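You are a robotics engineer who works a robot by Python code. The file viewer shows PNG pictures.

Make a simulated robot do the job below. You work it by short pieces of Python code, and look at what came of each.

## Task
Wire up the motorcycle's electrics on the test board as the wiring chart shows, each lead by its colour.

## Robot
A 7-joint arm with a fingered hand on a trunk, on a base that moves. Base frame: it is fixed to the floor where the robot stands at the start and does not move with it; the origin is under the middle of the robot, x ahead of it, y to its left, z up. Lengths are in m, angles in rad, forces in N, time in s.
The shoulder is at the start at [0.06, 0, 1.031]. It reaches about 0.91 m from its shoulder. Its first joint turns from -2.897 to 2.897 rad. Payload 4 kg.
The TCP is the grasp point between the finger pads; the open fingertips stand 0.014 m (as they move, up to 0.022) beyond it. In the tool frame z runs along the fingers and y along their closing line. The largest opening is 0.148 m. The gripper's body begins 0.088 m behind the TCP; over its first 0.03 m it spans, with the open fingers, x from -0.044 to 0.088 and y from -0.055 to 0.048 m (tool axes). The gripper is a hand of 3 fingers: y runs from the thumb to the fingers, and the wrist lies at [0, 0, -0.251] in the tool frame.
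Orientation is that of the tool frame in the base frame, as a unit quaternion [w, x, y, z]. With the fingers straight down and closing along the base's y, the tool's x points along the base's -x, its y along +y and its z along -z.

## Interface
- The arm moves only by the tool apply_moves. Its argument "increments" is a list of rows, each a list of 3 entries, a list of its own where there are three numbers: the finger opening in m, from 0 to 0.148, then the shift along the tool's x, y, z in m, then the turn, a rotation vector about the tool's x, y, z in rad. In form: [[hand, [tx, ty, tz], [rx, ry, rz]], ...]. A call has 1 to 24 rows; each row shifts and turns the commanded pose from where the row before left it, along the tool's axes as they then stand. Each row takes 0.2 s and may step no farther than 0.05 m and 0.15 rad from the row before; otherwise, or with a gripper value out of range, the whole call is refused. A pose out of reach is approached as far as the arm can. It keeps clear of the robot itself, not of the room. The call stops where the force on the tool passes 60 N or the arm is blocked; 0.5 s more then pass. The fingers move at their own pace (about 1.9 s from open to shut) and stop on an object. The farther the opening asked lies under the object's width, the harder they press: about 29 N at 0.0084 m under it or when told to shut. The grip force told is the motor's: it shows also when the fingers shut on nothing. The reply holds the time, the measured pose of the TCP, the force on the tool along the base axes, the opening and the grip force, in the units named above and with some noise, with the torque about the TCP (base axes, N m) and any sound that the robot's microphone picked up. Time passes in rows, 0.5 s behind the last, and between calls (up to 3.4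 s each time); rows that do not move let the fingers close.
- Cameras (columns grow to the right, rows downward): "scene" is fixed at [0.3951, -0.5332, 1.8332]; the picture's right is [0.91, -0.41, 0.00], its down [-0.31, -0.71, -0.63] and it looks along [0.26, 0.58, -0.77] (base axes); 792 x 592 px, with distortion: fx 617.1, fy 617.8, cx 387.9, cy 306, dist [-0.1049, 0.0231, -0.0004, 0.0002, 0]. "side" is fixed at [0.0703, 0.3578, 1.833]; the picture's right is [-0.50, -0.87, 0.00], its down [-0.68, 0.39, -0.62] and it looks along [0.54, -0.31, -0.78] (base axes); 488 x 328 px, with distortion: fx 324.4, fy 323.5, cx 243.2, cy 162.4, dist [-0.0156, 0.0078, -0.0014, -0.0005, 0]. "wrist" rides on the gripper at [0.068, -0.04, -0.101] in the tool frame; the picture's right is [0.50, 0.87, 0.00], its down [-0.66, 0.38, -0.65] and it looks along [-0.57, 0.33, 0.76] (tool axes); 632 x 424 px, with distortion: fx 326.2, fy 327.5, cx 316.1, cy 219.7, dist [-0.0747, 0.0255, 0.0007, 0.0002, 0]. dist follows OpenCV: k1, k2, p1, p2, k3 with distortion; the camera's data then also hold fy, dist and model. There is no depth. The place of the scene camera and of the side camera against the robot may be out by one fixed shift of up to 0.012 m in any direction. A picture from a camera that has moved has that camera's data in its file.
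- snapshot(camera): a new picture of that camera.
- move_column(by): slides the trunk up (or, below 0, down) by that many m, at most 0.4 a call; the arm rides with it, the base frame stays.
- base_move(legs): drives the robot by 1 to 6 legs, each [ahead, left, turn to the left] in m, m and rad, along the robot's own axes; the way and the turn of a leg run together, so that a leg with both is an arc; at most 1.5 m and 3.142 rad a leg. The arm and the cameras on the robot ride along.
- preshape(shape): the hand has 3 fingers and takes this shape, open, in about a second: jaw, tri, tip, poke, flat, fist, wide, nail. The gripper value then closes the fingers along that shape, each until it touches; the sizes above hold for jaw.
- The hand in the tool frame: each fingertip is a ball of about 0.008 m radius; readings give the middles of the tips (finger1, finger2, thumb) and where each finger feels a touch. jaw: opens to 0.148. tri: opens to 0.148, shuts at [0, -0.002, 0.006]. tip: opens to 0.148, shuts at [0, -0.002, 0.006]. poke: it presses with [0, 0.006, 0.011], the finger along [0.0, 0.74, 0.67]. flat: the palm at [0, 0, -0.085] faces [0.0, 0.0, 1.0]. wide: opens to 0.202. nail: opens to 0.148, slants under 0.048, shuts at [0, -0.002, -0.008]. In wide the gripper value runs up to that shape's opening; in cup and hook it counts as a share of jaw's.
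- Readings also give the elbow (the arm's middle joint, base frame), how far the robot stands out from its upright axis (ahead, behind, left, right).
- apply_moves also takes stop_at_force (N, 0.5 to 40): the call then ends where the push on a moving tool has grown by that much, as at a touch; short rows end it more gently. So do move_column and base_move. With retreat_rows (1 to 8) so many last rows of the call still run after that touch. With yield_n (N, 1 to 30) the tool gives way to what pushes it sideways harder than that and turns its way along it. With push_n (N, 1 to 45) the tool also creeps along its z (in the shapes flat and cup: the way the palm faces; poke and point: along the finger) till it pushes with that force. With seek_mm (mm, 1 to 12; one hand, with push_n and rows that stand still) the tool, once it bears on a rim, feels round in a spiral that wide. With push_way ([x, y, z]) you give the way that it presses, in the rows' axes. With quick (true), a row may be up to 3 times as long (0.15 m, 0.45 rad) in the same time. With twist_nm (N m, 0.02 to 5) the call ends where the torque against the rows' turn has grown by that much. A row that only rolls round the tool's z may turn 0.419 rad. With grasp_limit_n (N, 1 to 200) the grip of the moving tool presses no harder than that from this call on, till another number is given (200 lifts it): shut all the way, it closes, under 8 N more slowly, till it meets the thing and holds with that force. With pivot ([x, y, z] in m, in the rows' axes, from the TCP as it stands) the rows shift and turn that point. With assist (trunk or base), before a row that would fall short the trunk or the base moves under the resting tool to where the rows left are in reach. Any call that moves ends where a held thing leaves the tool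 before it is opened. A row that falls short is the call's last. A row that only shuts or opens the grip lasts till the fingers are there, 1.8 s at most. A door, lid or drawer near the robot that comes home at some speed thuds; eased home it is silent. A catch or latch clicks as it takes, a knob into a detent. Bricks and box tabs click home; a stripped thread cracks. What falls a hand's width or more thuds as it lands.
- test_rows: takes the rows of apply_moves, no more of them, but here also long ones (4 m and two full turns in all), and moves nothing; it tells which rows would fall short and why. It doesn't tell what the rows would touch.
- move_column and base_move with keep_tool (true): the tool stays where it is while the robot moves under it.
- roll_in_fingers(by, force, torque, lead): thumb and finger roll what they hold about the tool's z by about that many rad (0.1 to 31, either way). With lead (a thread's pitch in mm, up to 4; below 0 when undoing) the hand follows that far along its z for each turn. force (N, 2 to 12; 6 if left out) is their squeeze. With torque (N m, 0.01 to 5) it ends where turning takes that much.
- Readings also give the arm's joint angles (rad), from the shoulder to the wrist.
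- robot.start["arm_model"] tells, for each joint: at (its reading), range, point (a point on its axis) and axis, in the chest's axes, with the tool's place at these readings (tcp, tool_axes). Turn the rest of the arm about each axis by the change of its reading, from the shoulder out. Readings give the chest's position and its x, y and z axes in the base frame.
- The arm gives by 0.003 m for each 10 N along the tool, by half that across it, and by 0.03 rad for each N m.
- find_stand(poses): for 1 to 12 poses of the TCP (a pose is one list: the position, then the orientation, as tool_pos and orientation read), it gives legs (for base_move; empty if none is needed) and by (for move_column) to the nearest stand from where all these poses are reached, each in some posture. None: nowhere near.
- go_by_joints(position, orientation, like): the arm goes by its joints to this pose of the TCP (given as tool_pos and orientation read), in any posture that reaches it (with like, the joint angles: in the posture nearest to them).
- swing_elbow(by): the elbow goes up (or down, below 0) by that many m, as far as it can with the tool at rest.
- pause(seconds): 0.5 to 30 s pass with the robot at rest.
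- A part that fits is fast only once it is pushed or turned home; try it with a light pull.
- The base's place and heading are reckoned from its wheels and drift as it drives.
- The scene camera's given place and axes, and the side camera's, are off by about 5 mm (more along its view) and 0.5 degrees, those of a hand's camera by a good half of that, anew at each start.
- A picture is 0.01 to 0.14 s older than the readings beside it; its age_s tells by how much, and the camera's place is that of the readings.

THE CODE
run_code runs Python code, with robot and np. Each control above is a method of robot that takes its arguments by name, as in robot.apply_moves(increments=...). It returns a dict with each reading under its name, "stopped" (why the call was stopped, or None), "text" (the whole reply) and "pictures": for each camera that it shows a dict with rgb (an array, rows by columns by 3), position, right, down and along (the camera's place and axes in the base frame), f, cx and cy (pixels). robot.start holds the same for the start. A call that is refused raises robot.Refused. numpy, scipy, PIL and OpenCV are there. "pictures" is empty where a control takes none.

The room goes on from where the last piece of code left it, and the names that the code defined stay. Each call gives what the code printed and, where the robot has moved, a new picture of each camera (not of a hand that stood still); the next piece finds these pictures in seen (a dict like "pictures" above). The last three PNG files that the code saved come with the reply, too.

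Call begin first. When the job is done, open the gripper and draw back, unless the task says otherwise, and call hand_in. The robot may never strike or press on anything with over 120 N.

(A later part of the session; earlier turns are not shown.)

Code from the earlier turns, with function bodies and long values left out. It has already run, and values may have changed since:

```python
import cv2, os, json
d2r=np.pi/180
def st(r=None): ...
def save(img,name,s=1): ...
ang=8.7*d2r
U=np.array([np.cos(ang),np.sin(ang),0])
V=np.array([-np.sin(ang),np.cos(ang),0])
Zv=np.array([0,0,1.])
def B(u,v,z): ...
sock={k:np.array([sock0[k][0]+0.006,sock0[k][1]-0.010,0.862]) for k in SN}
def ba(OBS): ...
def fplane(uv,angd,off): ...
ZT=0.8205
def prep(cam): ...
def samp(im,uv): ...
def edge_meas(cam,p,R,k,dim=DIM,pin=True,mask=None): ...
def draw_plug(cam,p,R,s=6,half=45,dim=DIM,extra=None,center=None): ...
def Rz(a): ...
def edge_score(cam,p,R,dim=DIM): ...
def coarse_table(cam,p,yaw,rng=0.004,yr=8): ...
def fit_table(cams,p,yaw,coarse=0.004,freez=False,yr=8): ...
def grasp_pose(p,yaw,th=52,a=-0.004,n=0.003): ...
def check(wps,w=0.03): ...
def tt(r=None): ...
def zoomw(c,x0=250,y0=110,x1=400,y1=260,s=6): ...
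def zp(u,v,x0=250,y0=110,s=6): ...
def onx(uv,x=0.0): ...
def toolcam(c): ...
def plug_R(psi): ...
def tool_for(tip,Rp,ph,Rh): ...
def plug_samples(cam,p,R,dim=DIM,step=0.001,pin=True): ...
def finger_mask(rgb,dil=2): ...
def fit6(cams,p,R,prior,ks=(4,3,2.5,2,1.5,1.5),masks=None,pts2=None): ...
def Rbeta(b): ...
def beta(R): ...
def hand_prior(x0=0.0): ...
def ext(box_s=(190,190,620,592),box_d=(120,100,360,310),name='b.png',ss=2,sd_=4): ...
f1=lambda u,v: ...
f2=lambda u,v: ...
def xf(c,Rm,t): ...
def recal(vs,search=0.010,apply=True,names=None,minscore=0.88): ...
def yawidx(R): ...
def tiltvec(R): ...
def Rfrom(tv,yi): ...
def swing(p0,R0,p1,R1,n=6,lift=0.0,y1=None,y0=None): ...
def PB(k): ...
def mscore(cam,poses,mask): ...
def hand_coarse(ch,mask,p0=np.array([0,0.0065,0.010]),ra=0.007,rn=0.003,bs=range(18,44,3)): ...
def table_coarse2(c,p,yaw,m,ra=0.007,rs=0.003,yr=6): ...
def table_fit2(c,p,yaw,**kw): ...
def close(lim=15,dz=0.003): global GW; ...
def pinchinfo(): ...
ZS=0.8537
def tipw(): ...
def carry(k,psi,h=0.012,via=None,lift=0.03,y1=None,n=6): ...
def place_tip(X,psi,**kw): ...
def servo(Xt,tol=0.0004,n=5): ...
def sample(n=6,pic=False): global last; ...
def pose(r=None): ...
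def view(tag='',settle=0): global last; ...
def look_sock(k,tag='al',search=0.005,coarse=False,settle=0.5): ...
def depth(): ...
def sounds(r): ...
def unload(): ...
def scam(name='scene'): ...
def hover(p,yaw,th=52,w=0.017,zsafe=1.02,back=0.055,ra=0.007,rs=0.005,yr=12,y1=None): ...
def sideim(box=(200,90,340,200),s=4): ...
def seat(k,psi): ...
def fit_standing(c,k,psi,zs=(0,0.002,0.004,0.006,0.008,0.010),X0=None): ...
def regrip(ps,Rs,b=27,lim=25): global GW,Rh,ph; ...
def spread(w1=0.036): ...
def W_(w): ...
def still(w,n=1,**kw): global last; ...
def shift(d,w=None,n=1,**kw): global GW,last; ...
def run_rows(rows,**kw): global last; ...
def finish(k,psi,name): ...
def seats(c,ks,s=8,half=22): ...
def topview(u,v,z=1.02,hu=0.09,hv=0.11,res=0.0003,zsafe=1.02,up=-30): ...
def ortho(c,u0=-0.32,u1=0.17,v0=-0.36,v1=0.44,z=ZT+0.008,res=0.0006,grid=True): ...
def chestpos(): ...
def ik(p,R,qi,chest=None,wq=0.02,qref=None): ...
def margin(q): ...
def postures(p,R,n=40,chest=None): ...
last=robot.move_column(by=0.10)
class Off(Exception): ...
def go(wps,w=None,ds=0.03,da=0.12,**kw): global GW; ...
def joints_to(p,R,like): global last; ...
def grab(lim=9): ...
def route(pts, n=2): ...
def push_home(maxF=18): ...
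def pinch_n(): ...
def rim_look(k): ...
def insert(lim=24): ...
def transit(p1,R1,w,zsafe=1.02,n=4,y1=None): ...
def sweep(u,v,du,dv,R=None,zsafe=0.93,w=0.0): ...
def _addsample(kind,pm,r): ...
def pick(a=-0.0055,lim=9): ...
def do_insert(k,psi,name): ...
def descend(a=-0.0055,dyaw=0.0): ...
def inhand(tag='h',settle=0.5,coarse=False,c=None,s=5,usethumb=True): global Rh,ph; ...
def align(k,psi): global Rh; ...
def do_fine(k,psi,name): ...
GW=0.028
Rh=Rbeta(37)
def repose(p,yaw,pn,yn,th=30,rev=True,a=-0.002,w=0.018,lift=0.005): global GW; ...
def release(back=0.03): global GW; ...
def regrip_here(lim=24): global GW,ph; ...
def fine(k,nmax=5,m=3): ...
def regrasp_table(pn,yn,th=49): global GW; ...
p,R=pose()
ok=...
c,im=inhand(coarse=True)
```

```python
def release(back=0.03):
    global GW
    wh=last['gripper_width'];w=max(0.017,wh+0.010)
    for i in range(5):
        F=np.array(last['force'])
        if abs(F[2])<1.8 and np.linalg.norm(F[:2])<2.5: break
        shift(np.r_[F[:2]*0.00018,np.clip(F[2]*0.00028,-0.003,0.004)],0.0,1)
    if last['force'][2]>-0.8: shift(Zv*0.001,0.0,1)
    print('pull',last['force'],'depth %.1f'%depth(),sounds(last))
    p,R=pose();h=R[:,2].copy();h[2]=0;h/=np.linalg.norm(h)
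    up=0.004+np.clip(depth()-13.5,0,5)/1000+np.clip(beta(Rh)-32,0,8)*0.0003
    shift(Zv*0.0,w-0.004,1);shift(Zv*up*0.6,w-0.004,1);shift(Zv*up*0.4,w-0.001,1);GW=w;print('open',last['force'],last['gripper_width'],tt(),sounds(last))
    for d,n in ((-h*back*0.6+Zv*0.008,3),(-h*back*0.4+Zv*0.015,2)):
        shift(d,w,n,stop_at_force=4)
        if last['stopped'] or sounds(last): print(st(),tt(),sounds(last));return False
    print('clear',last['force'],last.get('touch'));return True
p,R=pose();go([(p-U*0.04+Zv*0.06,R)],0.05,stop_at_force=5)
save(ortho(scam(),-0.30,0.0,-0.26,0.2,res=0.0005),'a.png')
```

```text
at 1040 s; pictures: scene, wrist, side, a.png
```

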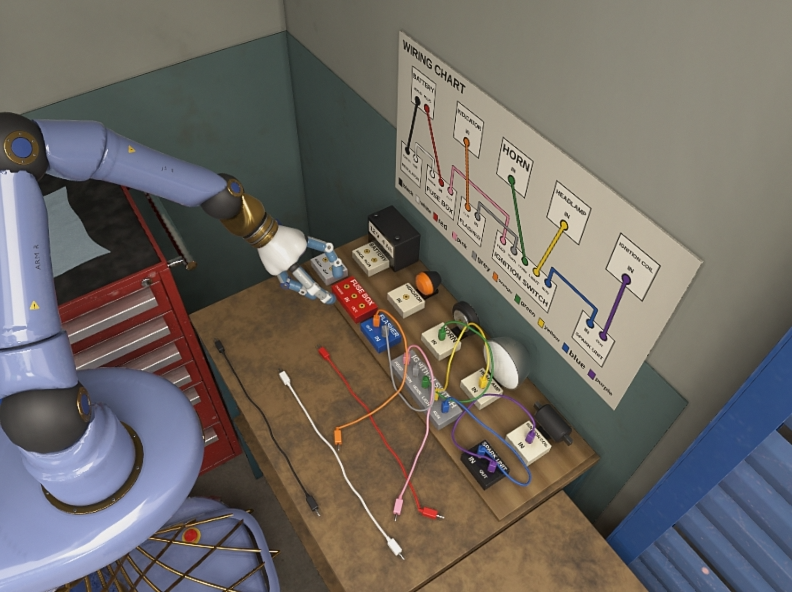

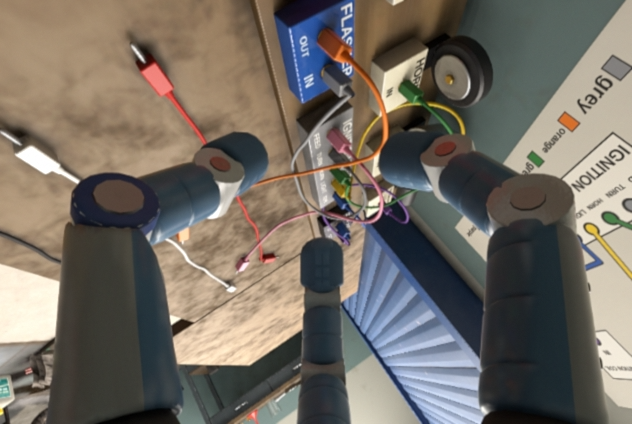

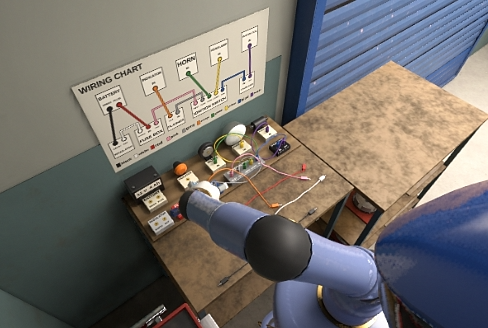

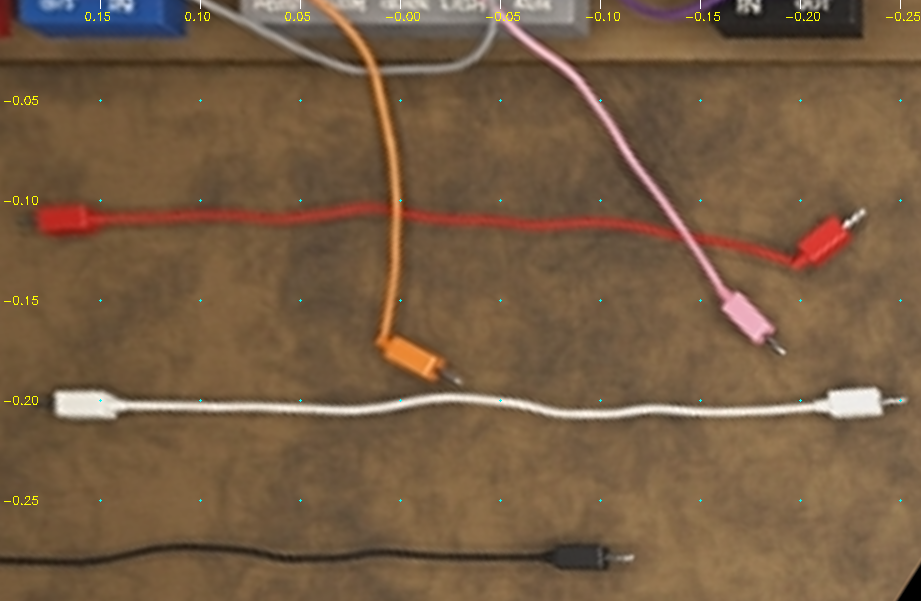

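```python
im=hover(B(-0.177,-0.006,ZT+0.006),-108*d2r,th=48,zsafe=1.0,yr=15);print(tt())
if im is not None:
    ok,ims=pick();print(ok,tt())
    save(np.hstack([cv2.resize(i,(400,400)) for i in [im]+ims]),'a.png')
```

```text
pos [0.5409, -0.004, 0.8775] F [-0.1, 0.38, 0.13] w 0.0165 ff 0.1 q [-0.55  0.95 -0.24  1.66 -0.48  1.16 -0.57] col 1.1305 stop None
fit [-0.1778 -0.0055  0.8265] yaw -107.6 e 0.23 n 133 shift [-0.8389  0.3801 -0.0032]
tips [[0.0144, 0.008, 0.0061], [-0.0133, 0.0087, 0.0059], [-0.0002, -0.0161, 0.0061]] touch None
refit shift(plug frame) [ 0.3268 -0.3883 -0.0052] yaw -107.5 e 0.20 n 92
pos [0.5259, -0.0379, 0.8382] F [0.0, 0.1, 1.5] w 0.0168 ff 0.0 q [-0.51  1.   -0.26  1.74 -0.52  1.02 -0.54] col 1.1305 stop stopped in row 8: the force on the tool changed by as much as was asked; the commanded pose now lies on the row's line, as far along as the tool got tips [[0.0144, 0.008, 0.0061], [-0.0133, 0.0087, 0.0059], [-0.0002, -0.0161, 0.0061]] touch [[0.0171, 0.0161, 0.0114], [-0.016, 0.014, 0.0121], None]
pinch in plug frame [-6.6665 -0.4741  2.0499]
pos [0.5269, -0.0386, 0.8366] F [-0.04, -0.28, 0.25] w 0.0118 ff 9.5 q [-0.51  1.01 -0.26  1.74 -0.52  1.01 -0.54] col 1.1305 stop None tips [[0.0129, 0.0031, 0.0052], [-0.0105, 0.0029, 0.0049], [0.0, -0.0074, 0.0034]] touch [[0.0063, 0.0027, 0.0041], [-0.0055, 0.0024, 0.0042], [0.0003, -0.0018, 0.0062]]
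pos [0.5266, -0.041, 0.8658] F [0.4, -0.4, -0.8] w 0.0118 ff 9.1 q [-0.51  0.93 -0.26  1.76 -0.52  1.05 -0.56] col 1.1305 stop None
inhand [0.0004 0.0018 0.0107] beta 36.6 [-0.0226  0.0049] e 0.23 n 73 thumb n 11.8 True tipB [-0.1907 -0.0298  0.8546] axis [-0.4191 -0.9023]
pinch a,s,n [-5.2637 -0.6683  2.4325] thumb [-0.3614  0.4667 11.76  ]
True tips [[0.0129, 0.0031, 0.0052], [-0.0105, 0.0029, 0.0049], [0.0, -0.0074, 0.0034]] touch [[0.0057, 0.0032, 0.0036], [-0.0059, 0.0028, 0.0057], [-0.0005, -0.0018, 0.0055]]
at 1055 s; pictures: scene, wrist, side, a.png
```

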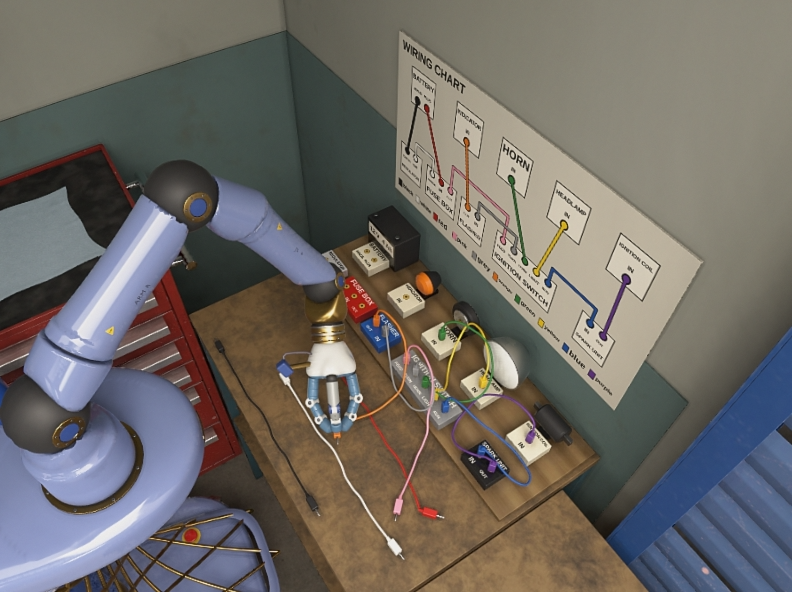

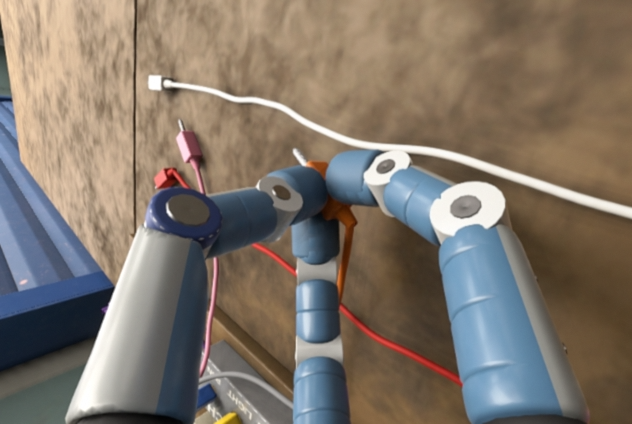

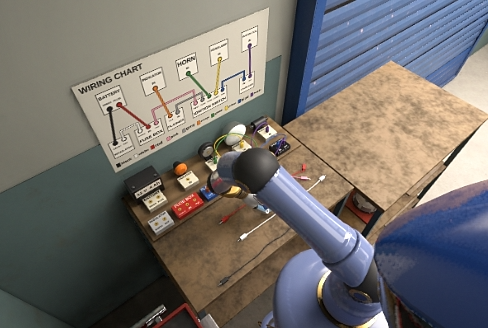

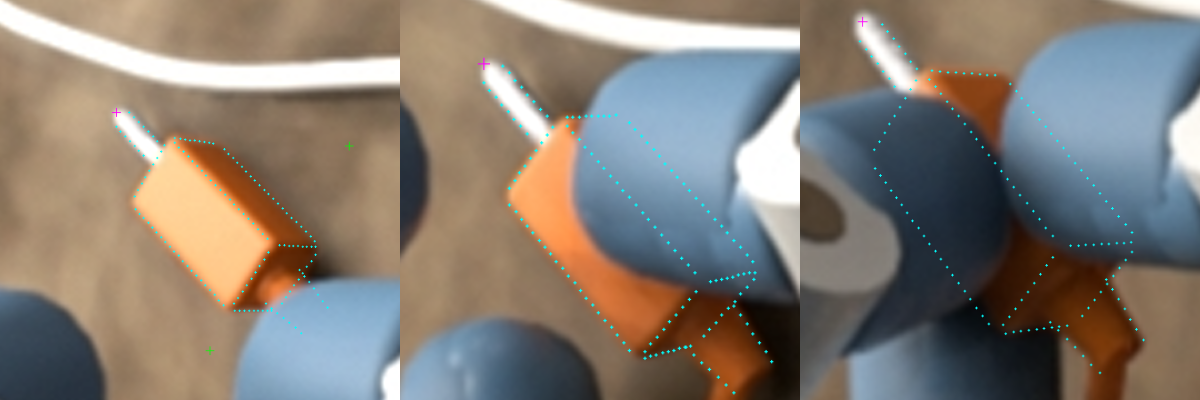

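```python
ok=route([(B(-0.15,0.02,0.91),55,0.45),(B(-0.06,0.05,0.98),25,0.8),(B(0.05,0.09,0.99),8,1),(B(0.09,0.17,0.95),0,1),(sock['ind']+Zv*0.05,0,1)],n=2)
print(ok,tt())
c,im=inhand(coarse=True);pinchinfo();save(im,'a.png')
```

```text
pos [0.7609, 0.1832, 0.9397] F [-0.5, -0.2, -0.5] w 0.0118 ff 8.8 q [-0.71  0.82 -0.47  1.63  0.33  0.17  0.17] col 1.1305 stop None
True tips [[0.0128, 0.0034, 0.0039], [-0.0105, 0.0029, 0.0049], [0.0002, -0.007, 0.0026]] touch [[0.0061, 0.0035, 0.0036], [-0.006, 0.0033, 0.0044], [0.0003, -0.0018, 0.0068]]
inhand [0.0006 0.002  0.0106] beta 33.2 [-0.0439 -0.0069] e 0.30 n 72 thumb n 12.0 True tipB [0.0984 0.1814 0.9064] axis [ 0.0602 -0.0569]
pinch a,s,n [-5.8271 -0.3509  2.4703] thumb [-1.7414  0.3551 11.9558]
at 1062 s; pictures: scene, wrist, side, a.png
```

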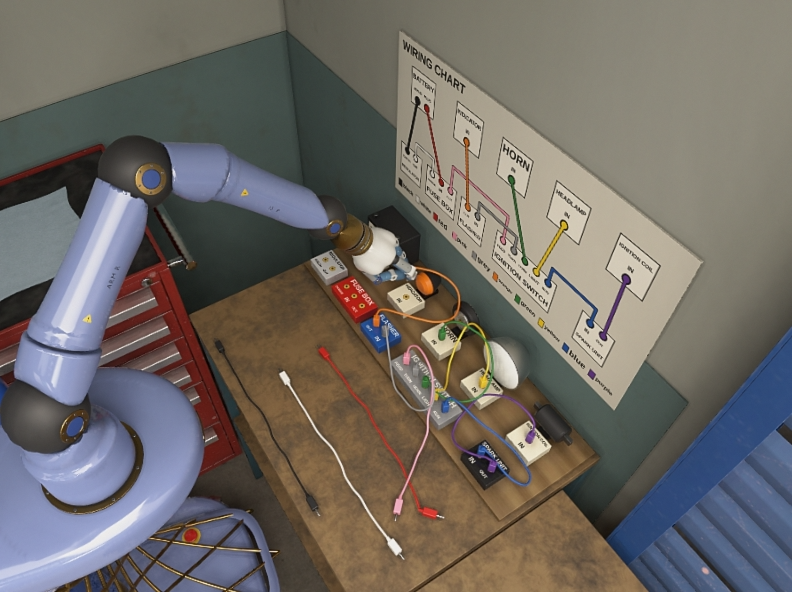

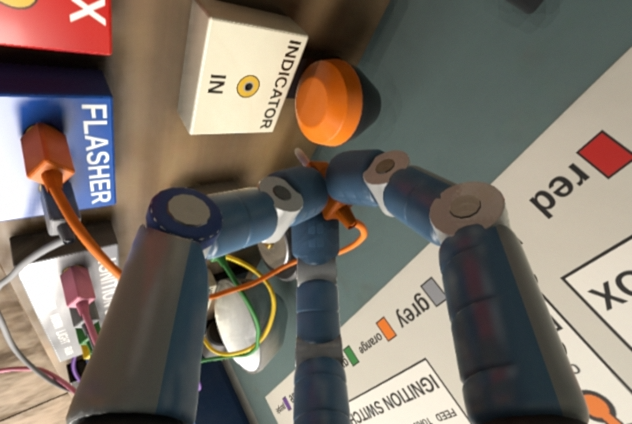

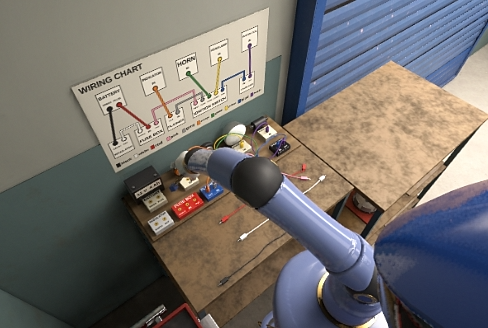

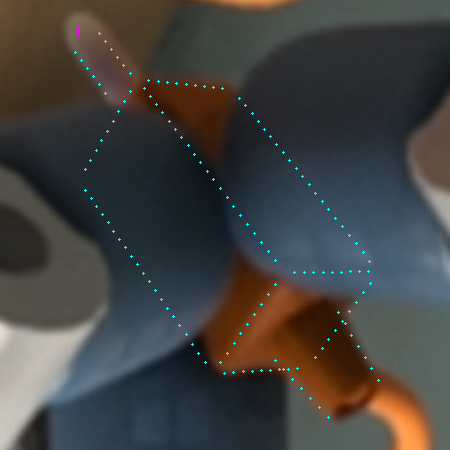

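```python
do_insert('ind',2,'orange')
```

```text
inhand [0.0006 0.002  0.0107] beta 33.5 [-0.0395 -0.0086] e 0.31 n 74 thumb n 12.0 True tipB [0.0984 0.1815 0.9064] axis [ 0.056  -0.0518]
inhand [0.0006 0.0021 0.0107] beta 33.2 [-0.0252  0.0279] e 0.25 n 74 thumb n 12.1 True tipB [0.0978 0.1824 0.8657] axis [-0.0003  0.0163]
   socket seen at offset [ 2.6 -1.8] score 0.93 tip-socket (u,v,z) mm [-1.672   1.7627 11.9993] 5
err(u,v,z) [-0.4907  0.334  -5.093 ] sd [0.0657 0.0353 0.0106] beta 32.9 tilt 0.02 s 0.88
err(u,v,z) [-0.4401 -0.1254 -2.7536] sd [0.2846 0.1906 0.307 ] beta 33.5 tilt 0.02 s 0.81
pinch a,s,n [-5.8825 -0.4238  2.5946] thumb [-1.7663  0.557  12.0424]
enter [-0.7, 0.4, 1.8] depth 1.7 stop
  lip [0.3, 0.1, 2.9] depth 1.4
  lip [-1.1, 1.0, 6.1] depth 3.5
   [-2.1, 1.4, 5.7] 0.0113 depth 4.6
   [-2.7, 0.3, 5.3] 0.0113 depth 6.3 [] 
   [-3.5, 0.9, 10.5] 0.0117 depth 8.7 [] 
   [-2.7, -0.1, 9.0] 0.0117 depth 9.3 [] 
   [-3.1, 0.2, 10.0] 0.0118 depth 12.8 [] 
   [-3.8, -0.8, 10.3] 0.0106 depth 14.3 ['heard: snap'] 
  home [-2.7, 0.3, 10.6] depth 14.8 []
pull [0.6, -0.4, -0.8] depth 12.6 []
open [-0.1, -0.2, -0.1] 0.0186 tips [[0.0139, 0.0051, 0.0043], [-0.0142, 0.0045, 0.0042], [-0.0002, -0.0079, 0.0019]] touch None []
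clear [0.5, 0.7, -0.2] None
seated plug offset [ 0.8489 -0.378  12.0124] e 0.40 n 130
at 1086 s; pictures: scene, wrist, side, a.png
```

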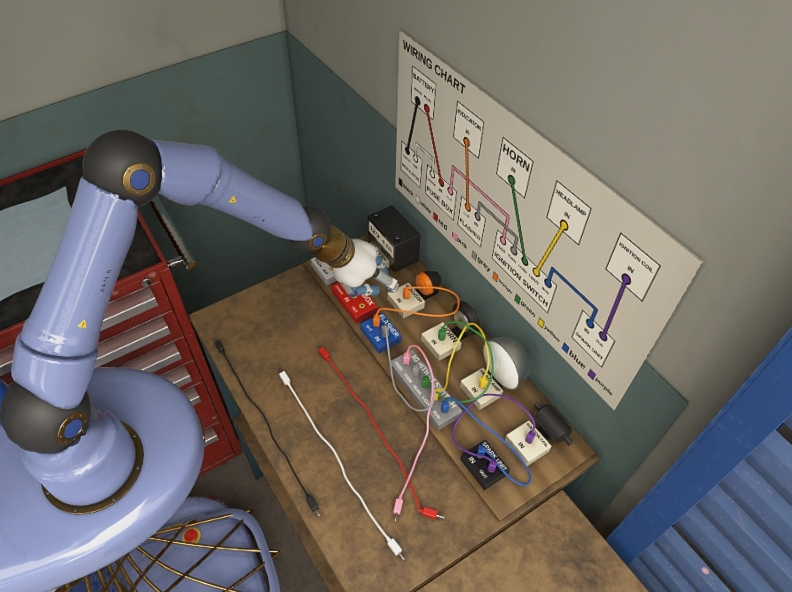

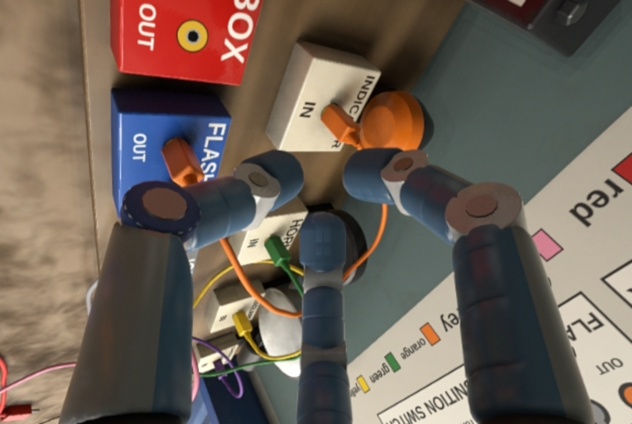

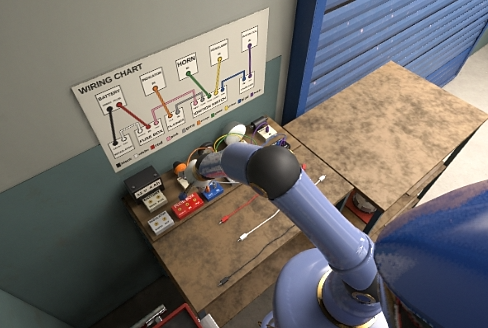

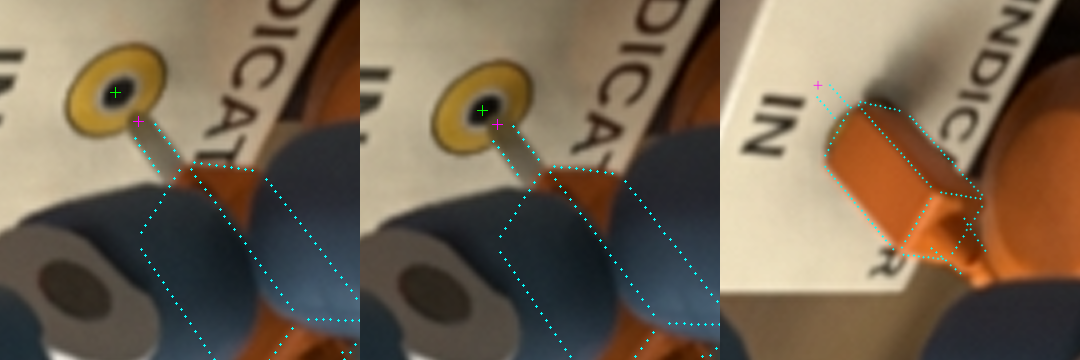

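```python
p,R=pose();go([(p-U*0.03+Zv*0.05,R),(p-U*0.12+Zv*0.08,R)],0.03,stop_at_force=5);print(st())
im=hover(B(-0.156,-0.172,ZT+0.006),-124*d2r,th=48,zsafe=1.02,yr=15);print(tt())
if im is not None: save(im,'a.png')
```

```text
pos [0.593, 0.1586, 1.0107] F [-0.1, -0.4, 0.8] w 0.0301 ff 0.1 q [-1.12  0.33 -0.75  2.21  0.19  0.14  0.26] col 1.1309 stop None
pos [0.5964, -0.1684, 0.8786] F [-0.09, 0.2, 0.29] w 0.0169 ff 0.1 q [-0.3   1.17 -0.54  1.3  -0.22  1.23 -0.91] col 1.1323 stop None
fit [-0.1573 -0.1728  0.8265] yaw -126.2 e 0.29 n 133 shift [-1.1838 -0.9953  0.0033]
tips [[0.0137, 0.0085, 0.0053], [-0.0138, 0.0082, 0.006], [-0.0003, -0.0176, 0.0063]] touch None
at 1098 s; pictures: scene, wrist, side, a.png
```

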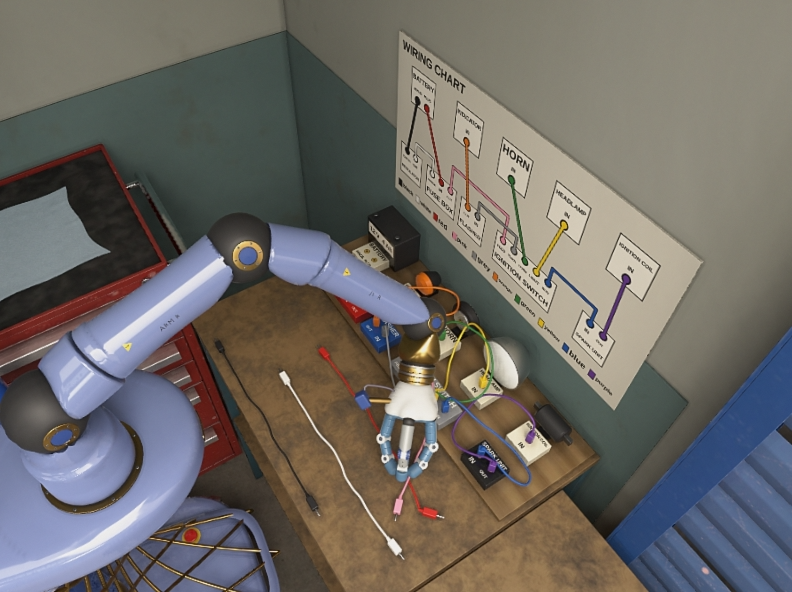

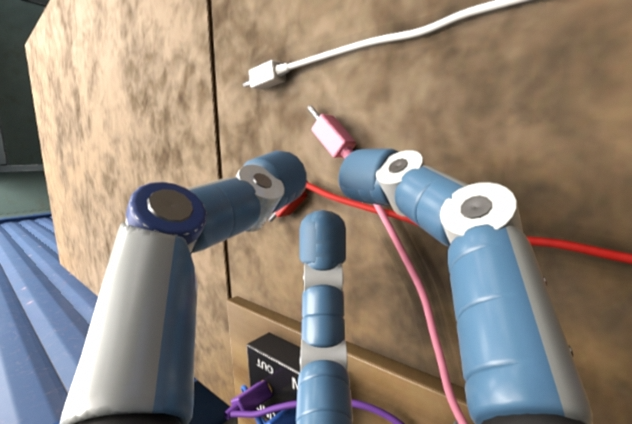

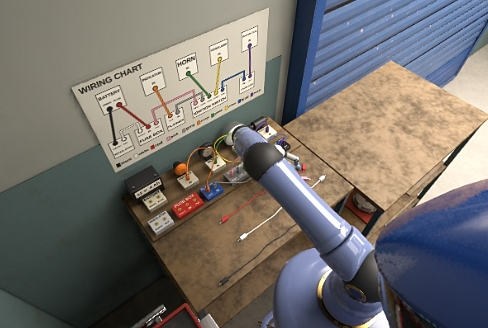

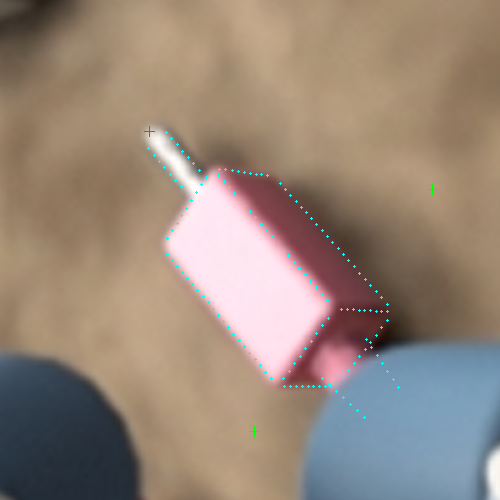

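```python
ok,ims=pick();print(ok,tt())
save(np.hstack([cv2.resize(i,(400,400)) for i in ims]),'a.png')
```

```text
refit shift(plug frame) [0.0368 0.3253 0.005 ] yaw -126.4 e 0.21 n 87
pos [0.575, -0.2034, 0.8385] F [-0.2, 1.2, 0.4] w 0.0167 ff 0.1 q [-0.24  1.22 -0.54  1.35 -0.22  1.12 -0.89] col 1.1323 stop stopped in row 8: the force on the tool changed by as much as was asked; the commanded pose now lies on the row's line, as far along as the tool got tips [[0.0137, 0.0085, 0.0053], [-0.0138, 0.0082, 0.006], [-0.0003, -0.0176, 0.0063]] touch [[0.0175, 0.0153, 0.011], [-0.0161, 0.0145, 0.0109], None]
pinch in plug frame [-5.0891  0.4488  2.1601]
pos [0.5741, -0.2032, 0.8372] F [-0.1, 0.09, 3.76] w 0.0043 ff 9.1 q [-0.24  1.23 -0.53  1.34 -0.21  1.13 -0.88] col 1.1323 stop None tips [[0.013, 0.0047, 0.0061], [-0.0122, 0.0052, 0.0051], [-0.0005, -0.0056, 0.0049]] touch [[0.0067, 0.0051, 0.0069], [-0.0059, 0.0054, 0.0046], [0.0003, -0.001, 0.0092]]
pos [0.5736, -0.2027, 0.8644] F [-0.7, 0.0, 0.3] w 0.0043 ff 9.3 q [-0.24  1.16 -0.55  1.38 -0.23  1.15 -0.91] col 1.1322 stop None
inhand [-0.0003  0.0058  0.0121] beta 33.6 [ 0.0096 -0.0024] e 0.22 n 81 thumb n 11.9 True tipB [-0.1765 -0.1924  0.8496] axis [-0.7085 -0.6903]
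pinch a,s,n [-5.3805  0.3986  4.0651] thumb [-0.8661 -0.8768 11.9357]
True tips [[0.0106, 0.0055, 0.0057], [-0.0122, 0.0052, 0.0051], [0.0005, -0.0037, 0.0048]] touch [[0.0059, 0.005, 0.006], [-0.005, 0.0049, 0.0049], [-0.0002, -0.0006, 0.008]]
at 1107 s; pictures: scene, wrist, side, a.png
```

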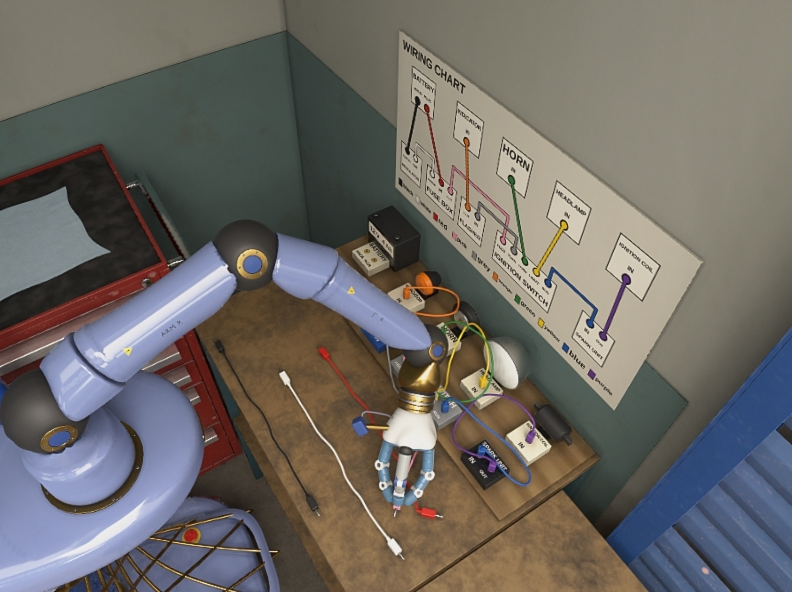

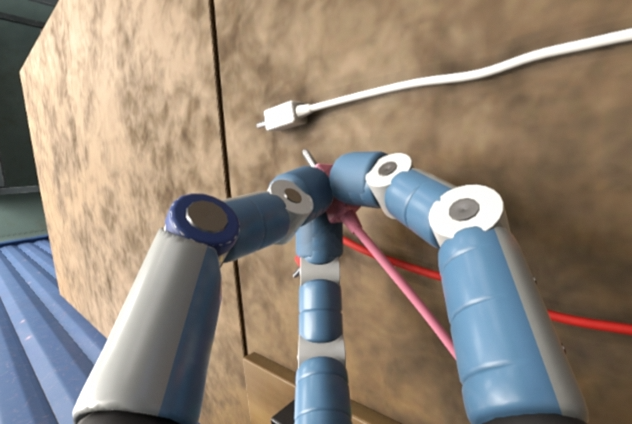

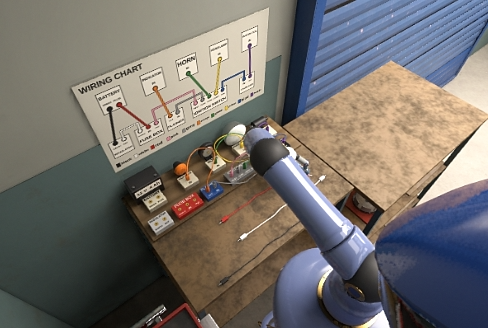

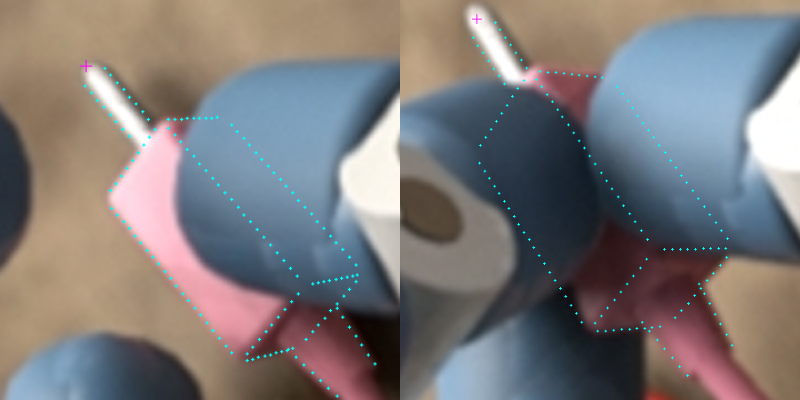

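```python
ok=route([(B(-0.175,-0.10,0.89),45,0.45),(B(-0.175,0.06,0.91),10,0.6),(B(-0.09,0.20,0.91),-15,0.88),(sock['fuse_out']+Zv*0.04,-18,1)],n=3)
print(ok,tt())
c,im=inhand(coarse=True);pinchinfo();save(im,'a.png')
```

```text
pos [0.6649, 0.2024, 0.9278] F [-0.2, -0.7, -0.7] w 0.0032 ff 8.8 q [-1.14  0.85 -0.78  1.81  0.29  0.3   0.71] col 1.1325 stop None
True tips [[0.0108, 0.0063, 0.0055], [-0.0112, 0.0049, 0.0064], [0.0, -0.0026, 0.0044]] touch [[0.0064, 0.0049, 0.0062], [-0.006, 0.0056, 0.0051], [-0.0003, 0.0022, 0.0067]]
inhand [0.0002 0.0075 0.0116] beta 29.1 [-0.0022  0.0601] e 0.33 n 77 thumb n 12.3 True tipB [0.0103 0.2105 0.8968] axis [ 0.0724 -0.0321]
pinch a,s,n [-3.9732  0.6599  4.3481] thumb [-1.3401  0.9303 12.265 ]
at 1115 s; pictures: scene, wrist, side, a.png
```

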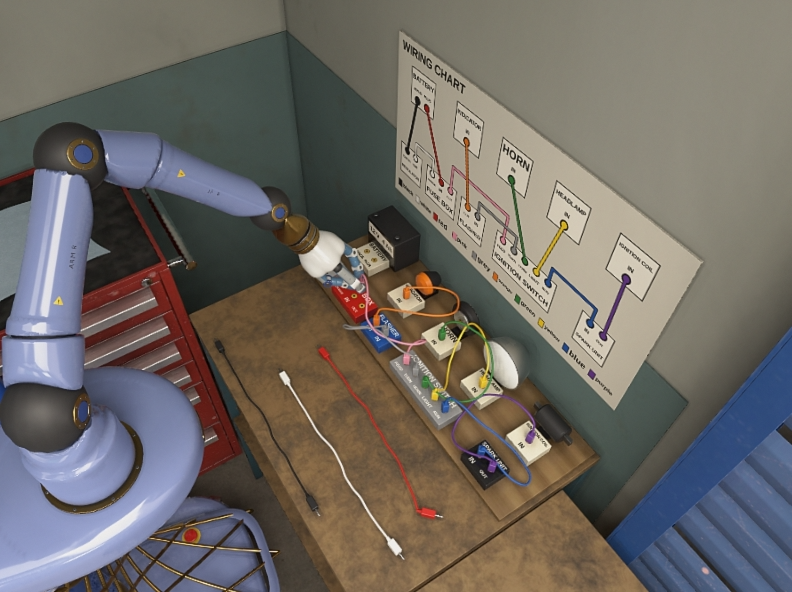

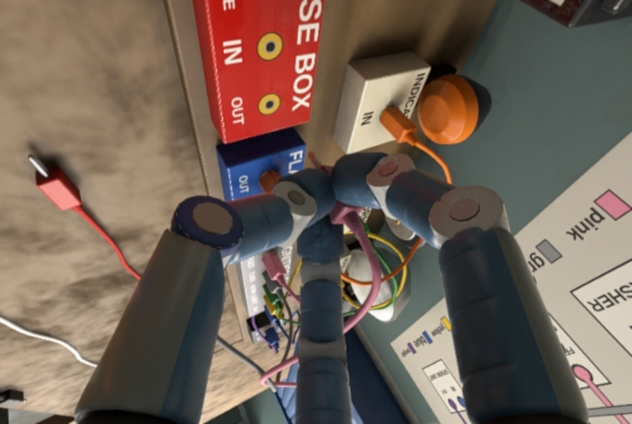

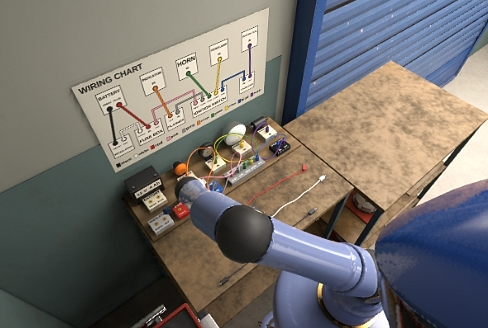

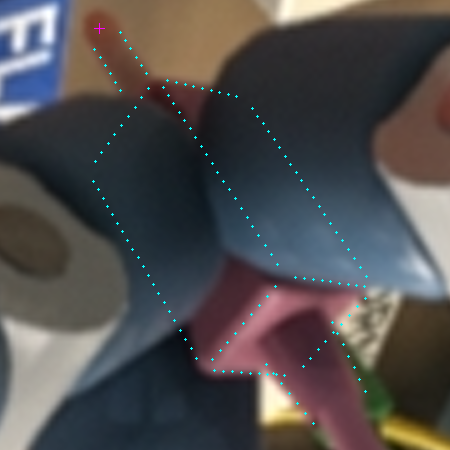

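```python
do_insert('fuse_out',-18,'pink')
```

```text
inhand [0.0001 0.0075 0.0117] beta 29.3 [-0.0012  0.054 ] e 0.34 n 76 thumb n 12.3 True tipB [0.0103 0.2105 0.8966] axis [ 0.0698 -0.0297]
inhand [-0.      0.0079  0.0113] beta 26.1 [-0.0084  0.0032] e 0.26 n 75 thumb n 12.5 True tipB [0.0081 0.211  0.8658] axis [ 0.0477 -0.0301]
   socket seen at offset [ 1.4 -1.2] score 0.97 tip-socket (u,v,z) mm [-0.1078  0.7889 12.0858] 4
err(u,v,z) [-0.0741 -0.3009 -4.3301] sd [0.0202 0.0416 0.0232] beta 26.4 tilt 0.05 s 0.93
pinch a,s,n [-3.7977  0.208   3.5776] thumb [-2.2838 -0.0522 12.9289]
enter [-1.5, -0.3, 2.5] depth 2.7 None
   [-1.1, 0.6, 2.0] 0.0037 depth 4.6
   [-1.0, 0.6, 3.7] 0.0035 depth 6.5 [] 
   [-1.8, 0.3, 6.0] 0.0031 depth 9.3 [] 
   [-1.4, -0.7, 7.8] 0.0032 depth 10.6 [] 
   [-1.5, 1.0, 7.4] 0.0033 depth 12.9 [] 
   [-1.8, 0.3, 7.8] 0.0032 depth 15.1 ['heard: snap'] 
  home [-1.6, 1.8, 11.4] depth 15.6 []
pull [0.1, 0.0, -2.2] depth 13.3 []
open [0.4, -2.0, -0.6] 0.0164 tips [[0.0148, 0.008, 0.0062], [-0.0135, 0.0078, 0.0052], [-0.0005, -0.0159, 0.0056]] touch [None, [-0.0059, 0.0076, 0.0053], None] []
clear [0.1, 0.7, 0.1] None
seated plug offset [-0.016   0.1933 12.0079] e 0.31 n 127
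at 1136 s; pictures: scene, wrist, side, a.png
```

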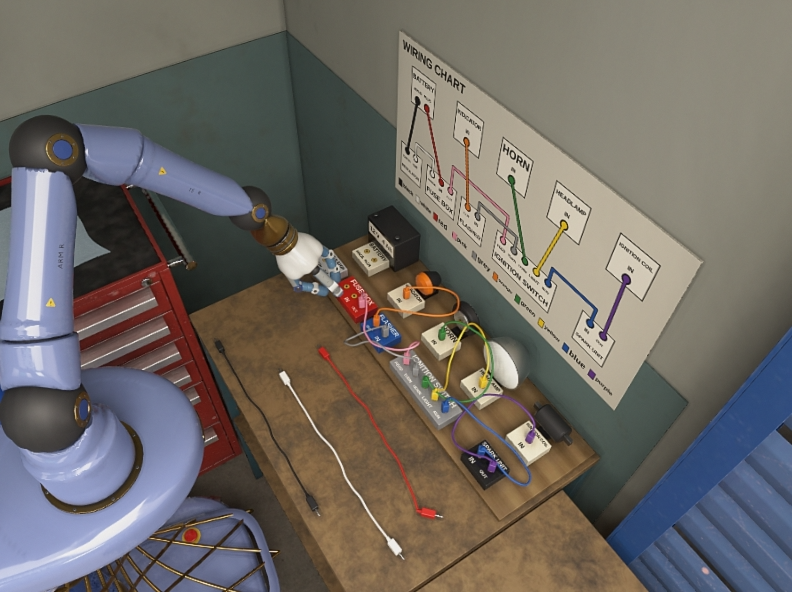

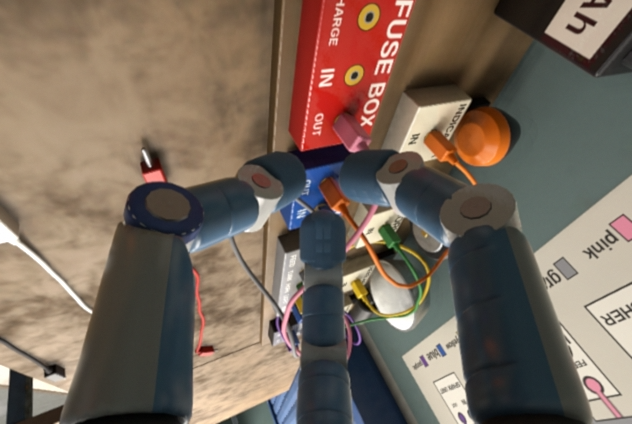

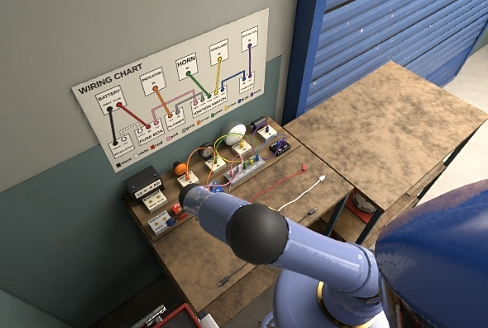

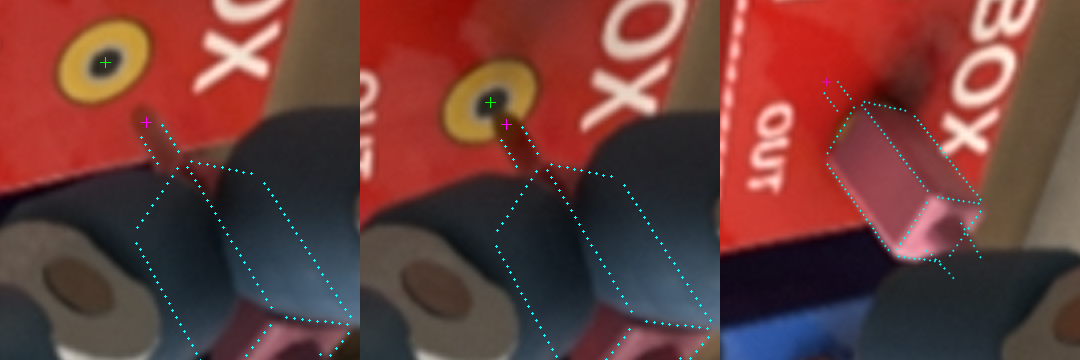

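```python
p,R=pose();go([(p-U*0.04+Zv*0.07,R)],0.05,stop_at_force=5);print(st(),last['elbow'])
r=topview(0.03,0.31,z=1.03,hu=0.15,hv=0.12,res=0.0004,up=-10);print(st(),last['elbow'])
c,im=r
sc=scam()
save(np.hstack([ortho(c,0.04,0.22,0.22,0.42,z=0.925,res=0.0004),ortho(sc,0.04,0.22,0.22,0.42,z=0.925,res=0.0004)]),'a.png')
save(ortho(c,-0.04,0.16,0.18,0.42,z=ZS,res=0.0003),'b.png')
```

```text
pos [0.5769, 0.2093, 1.0002] F [-1.1, 0.2, -0.1] w 0.0498 ff 0.0 q [-1.44  0.58 -0.98  2.02  0.2   0.43  0.72] col 1.1316 stop None [0.1968, 0.1895, 1.4046]
pos [0.6752, 0.2955, 1.0285] F [0.11, 0.39, -0.11] w 0.1188 ff 0.1 q [-1.29  0.77 -1.    1.68  0.82  0.5   1.59] col 1.1316 stop None [0.2327, 0.2257, 1.3589]
at 1144 s; pictures: scene, wrist, side, a.png, b.png
```

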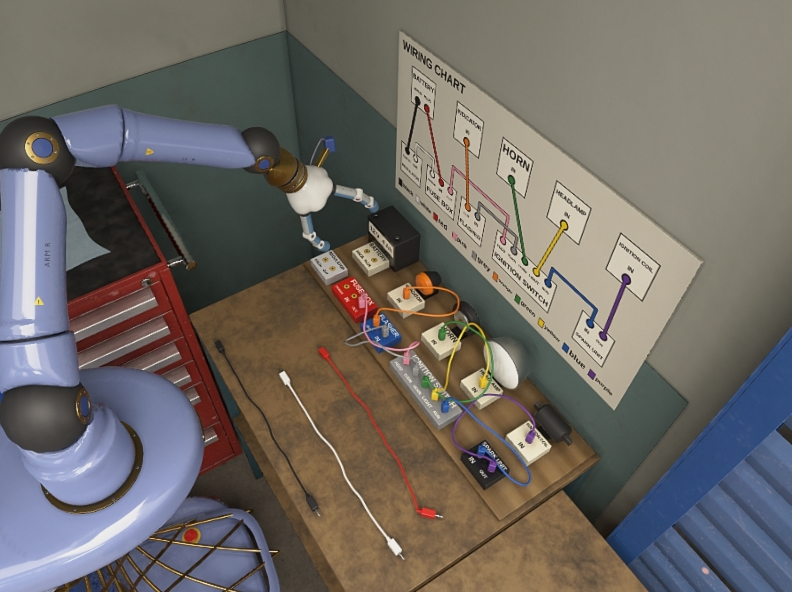

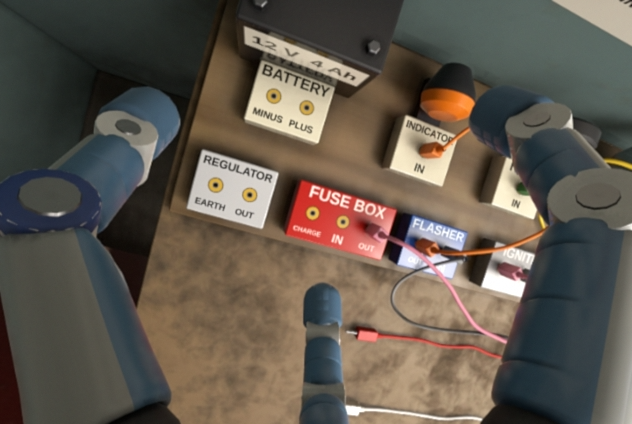

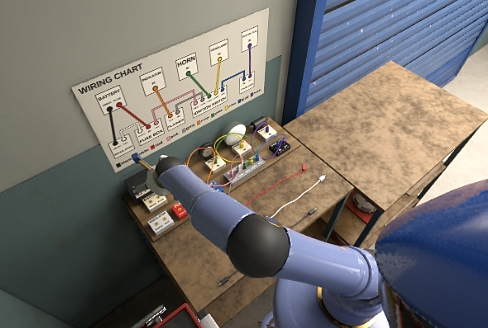

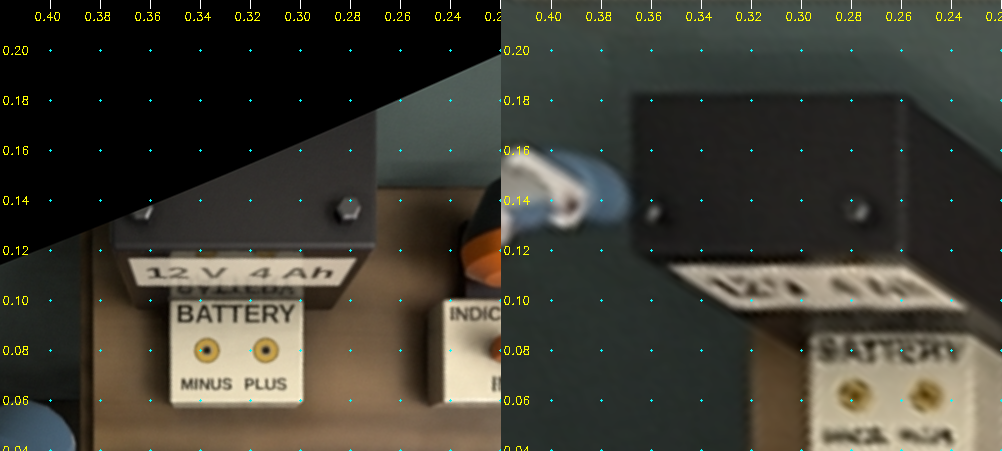

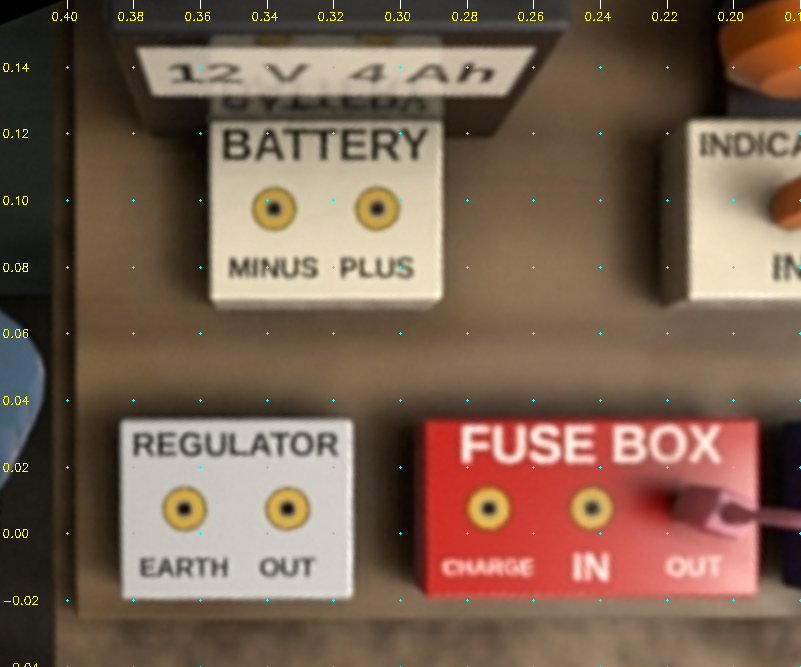

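```python
save(ortho(c,-0.22,0.0,0.02,0.26,res=0.0004),'b.png')
im=hover(PB('redL')-V*0.002,ang+np.pi/2,th=48,zsafe=1.0);print(tt())
if im is not None: save(im,'a.png')
```

```text
pos [0.5706, 0.0905, 0.8749] F [0.11, -0.1, -0.15] w 0.0170 ff 0.1 q [-0.16  0.97 -0.46  1.76  1.22  1.34  0.37] col 1.1311 stop None
fit [-0.1095  0.1659  0.8265] yaw 102.0 e 0.19 n 139 shift [ 1.8207  1.7996 -0.0013]
tips [[0.0137, 0.0078, 0.0056], [-0.014, 0.0083, 0.006], [0.0, -0.0176, 0.0061]] touch None
at 1147 s; pictures: scene, wrist, side, b.png, a.png
```

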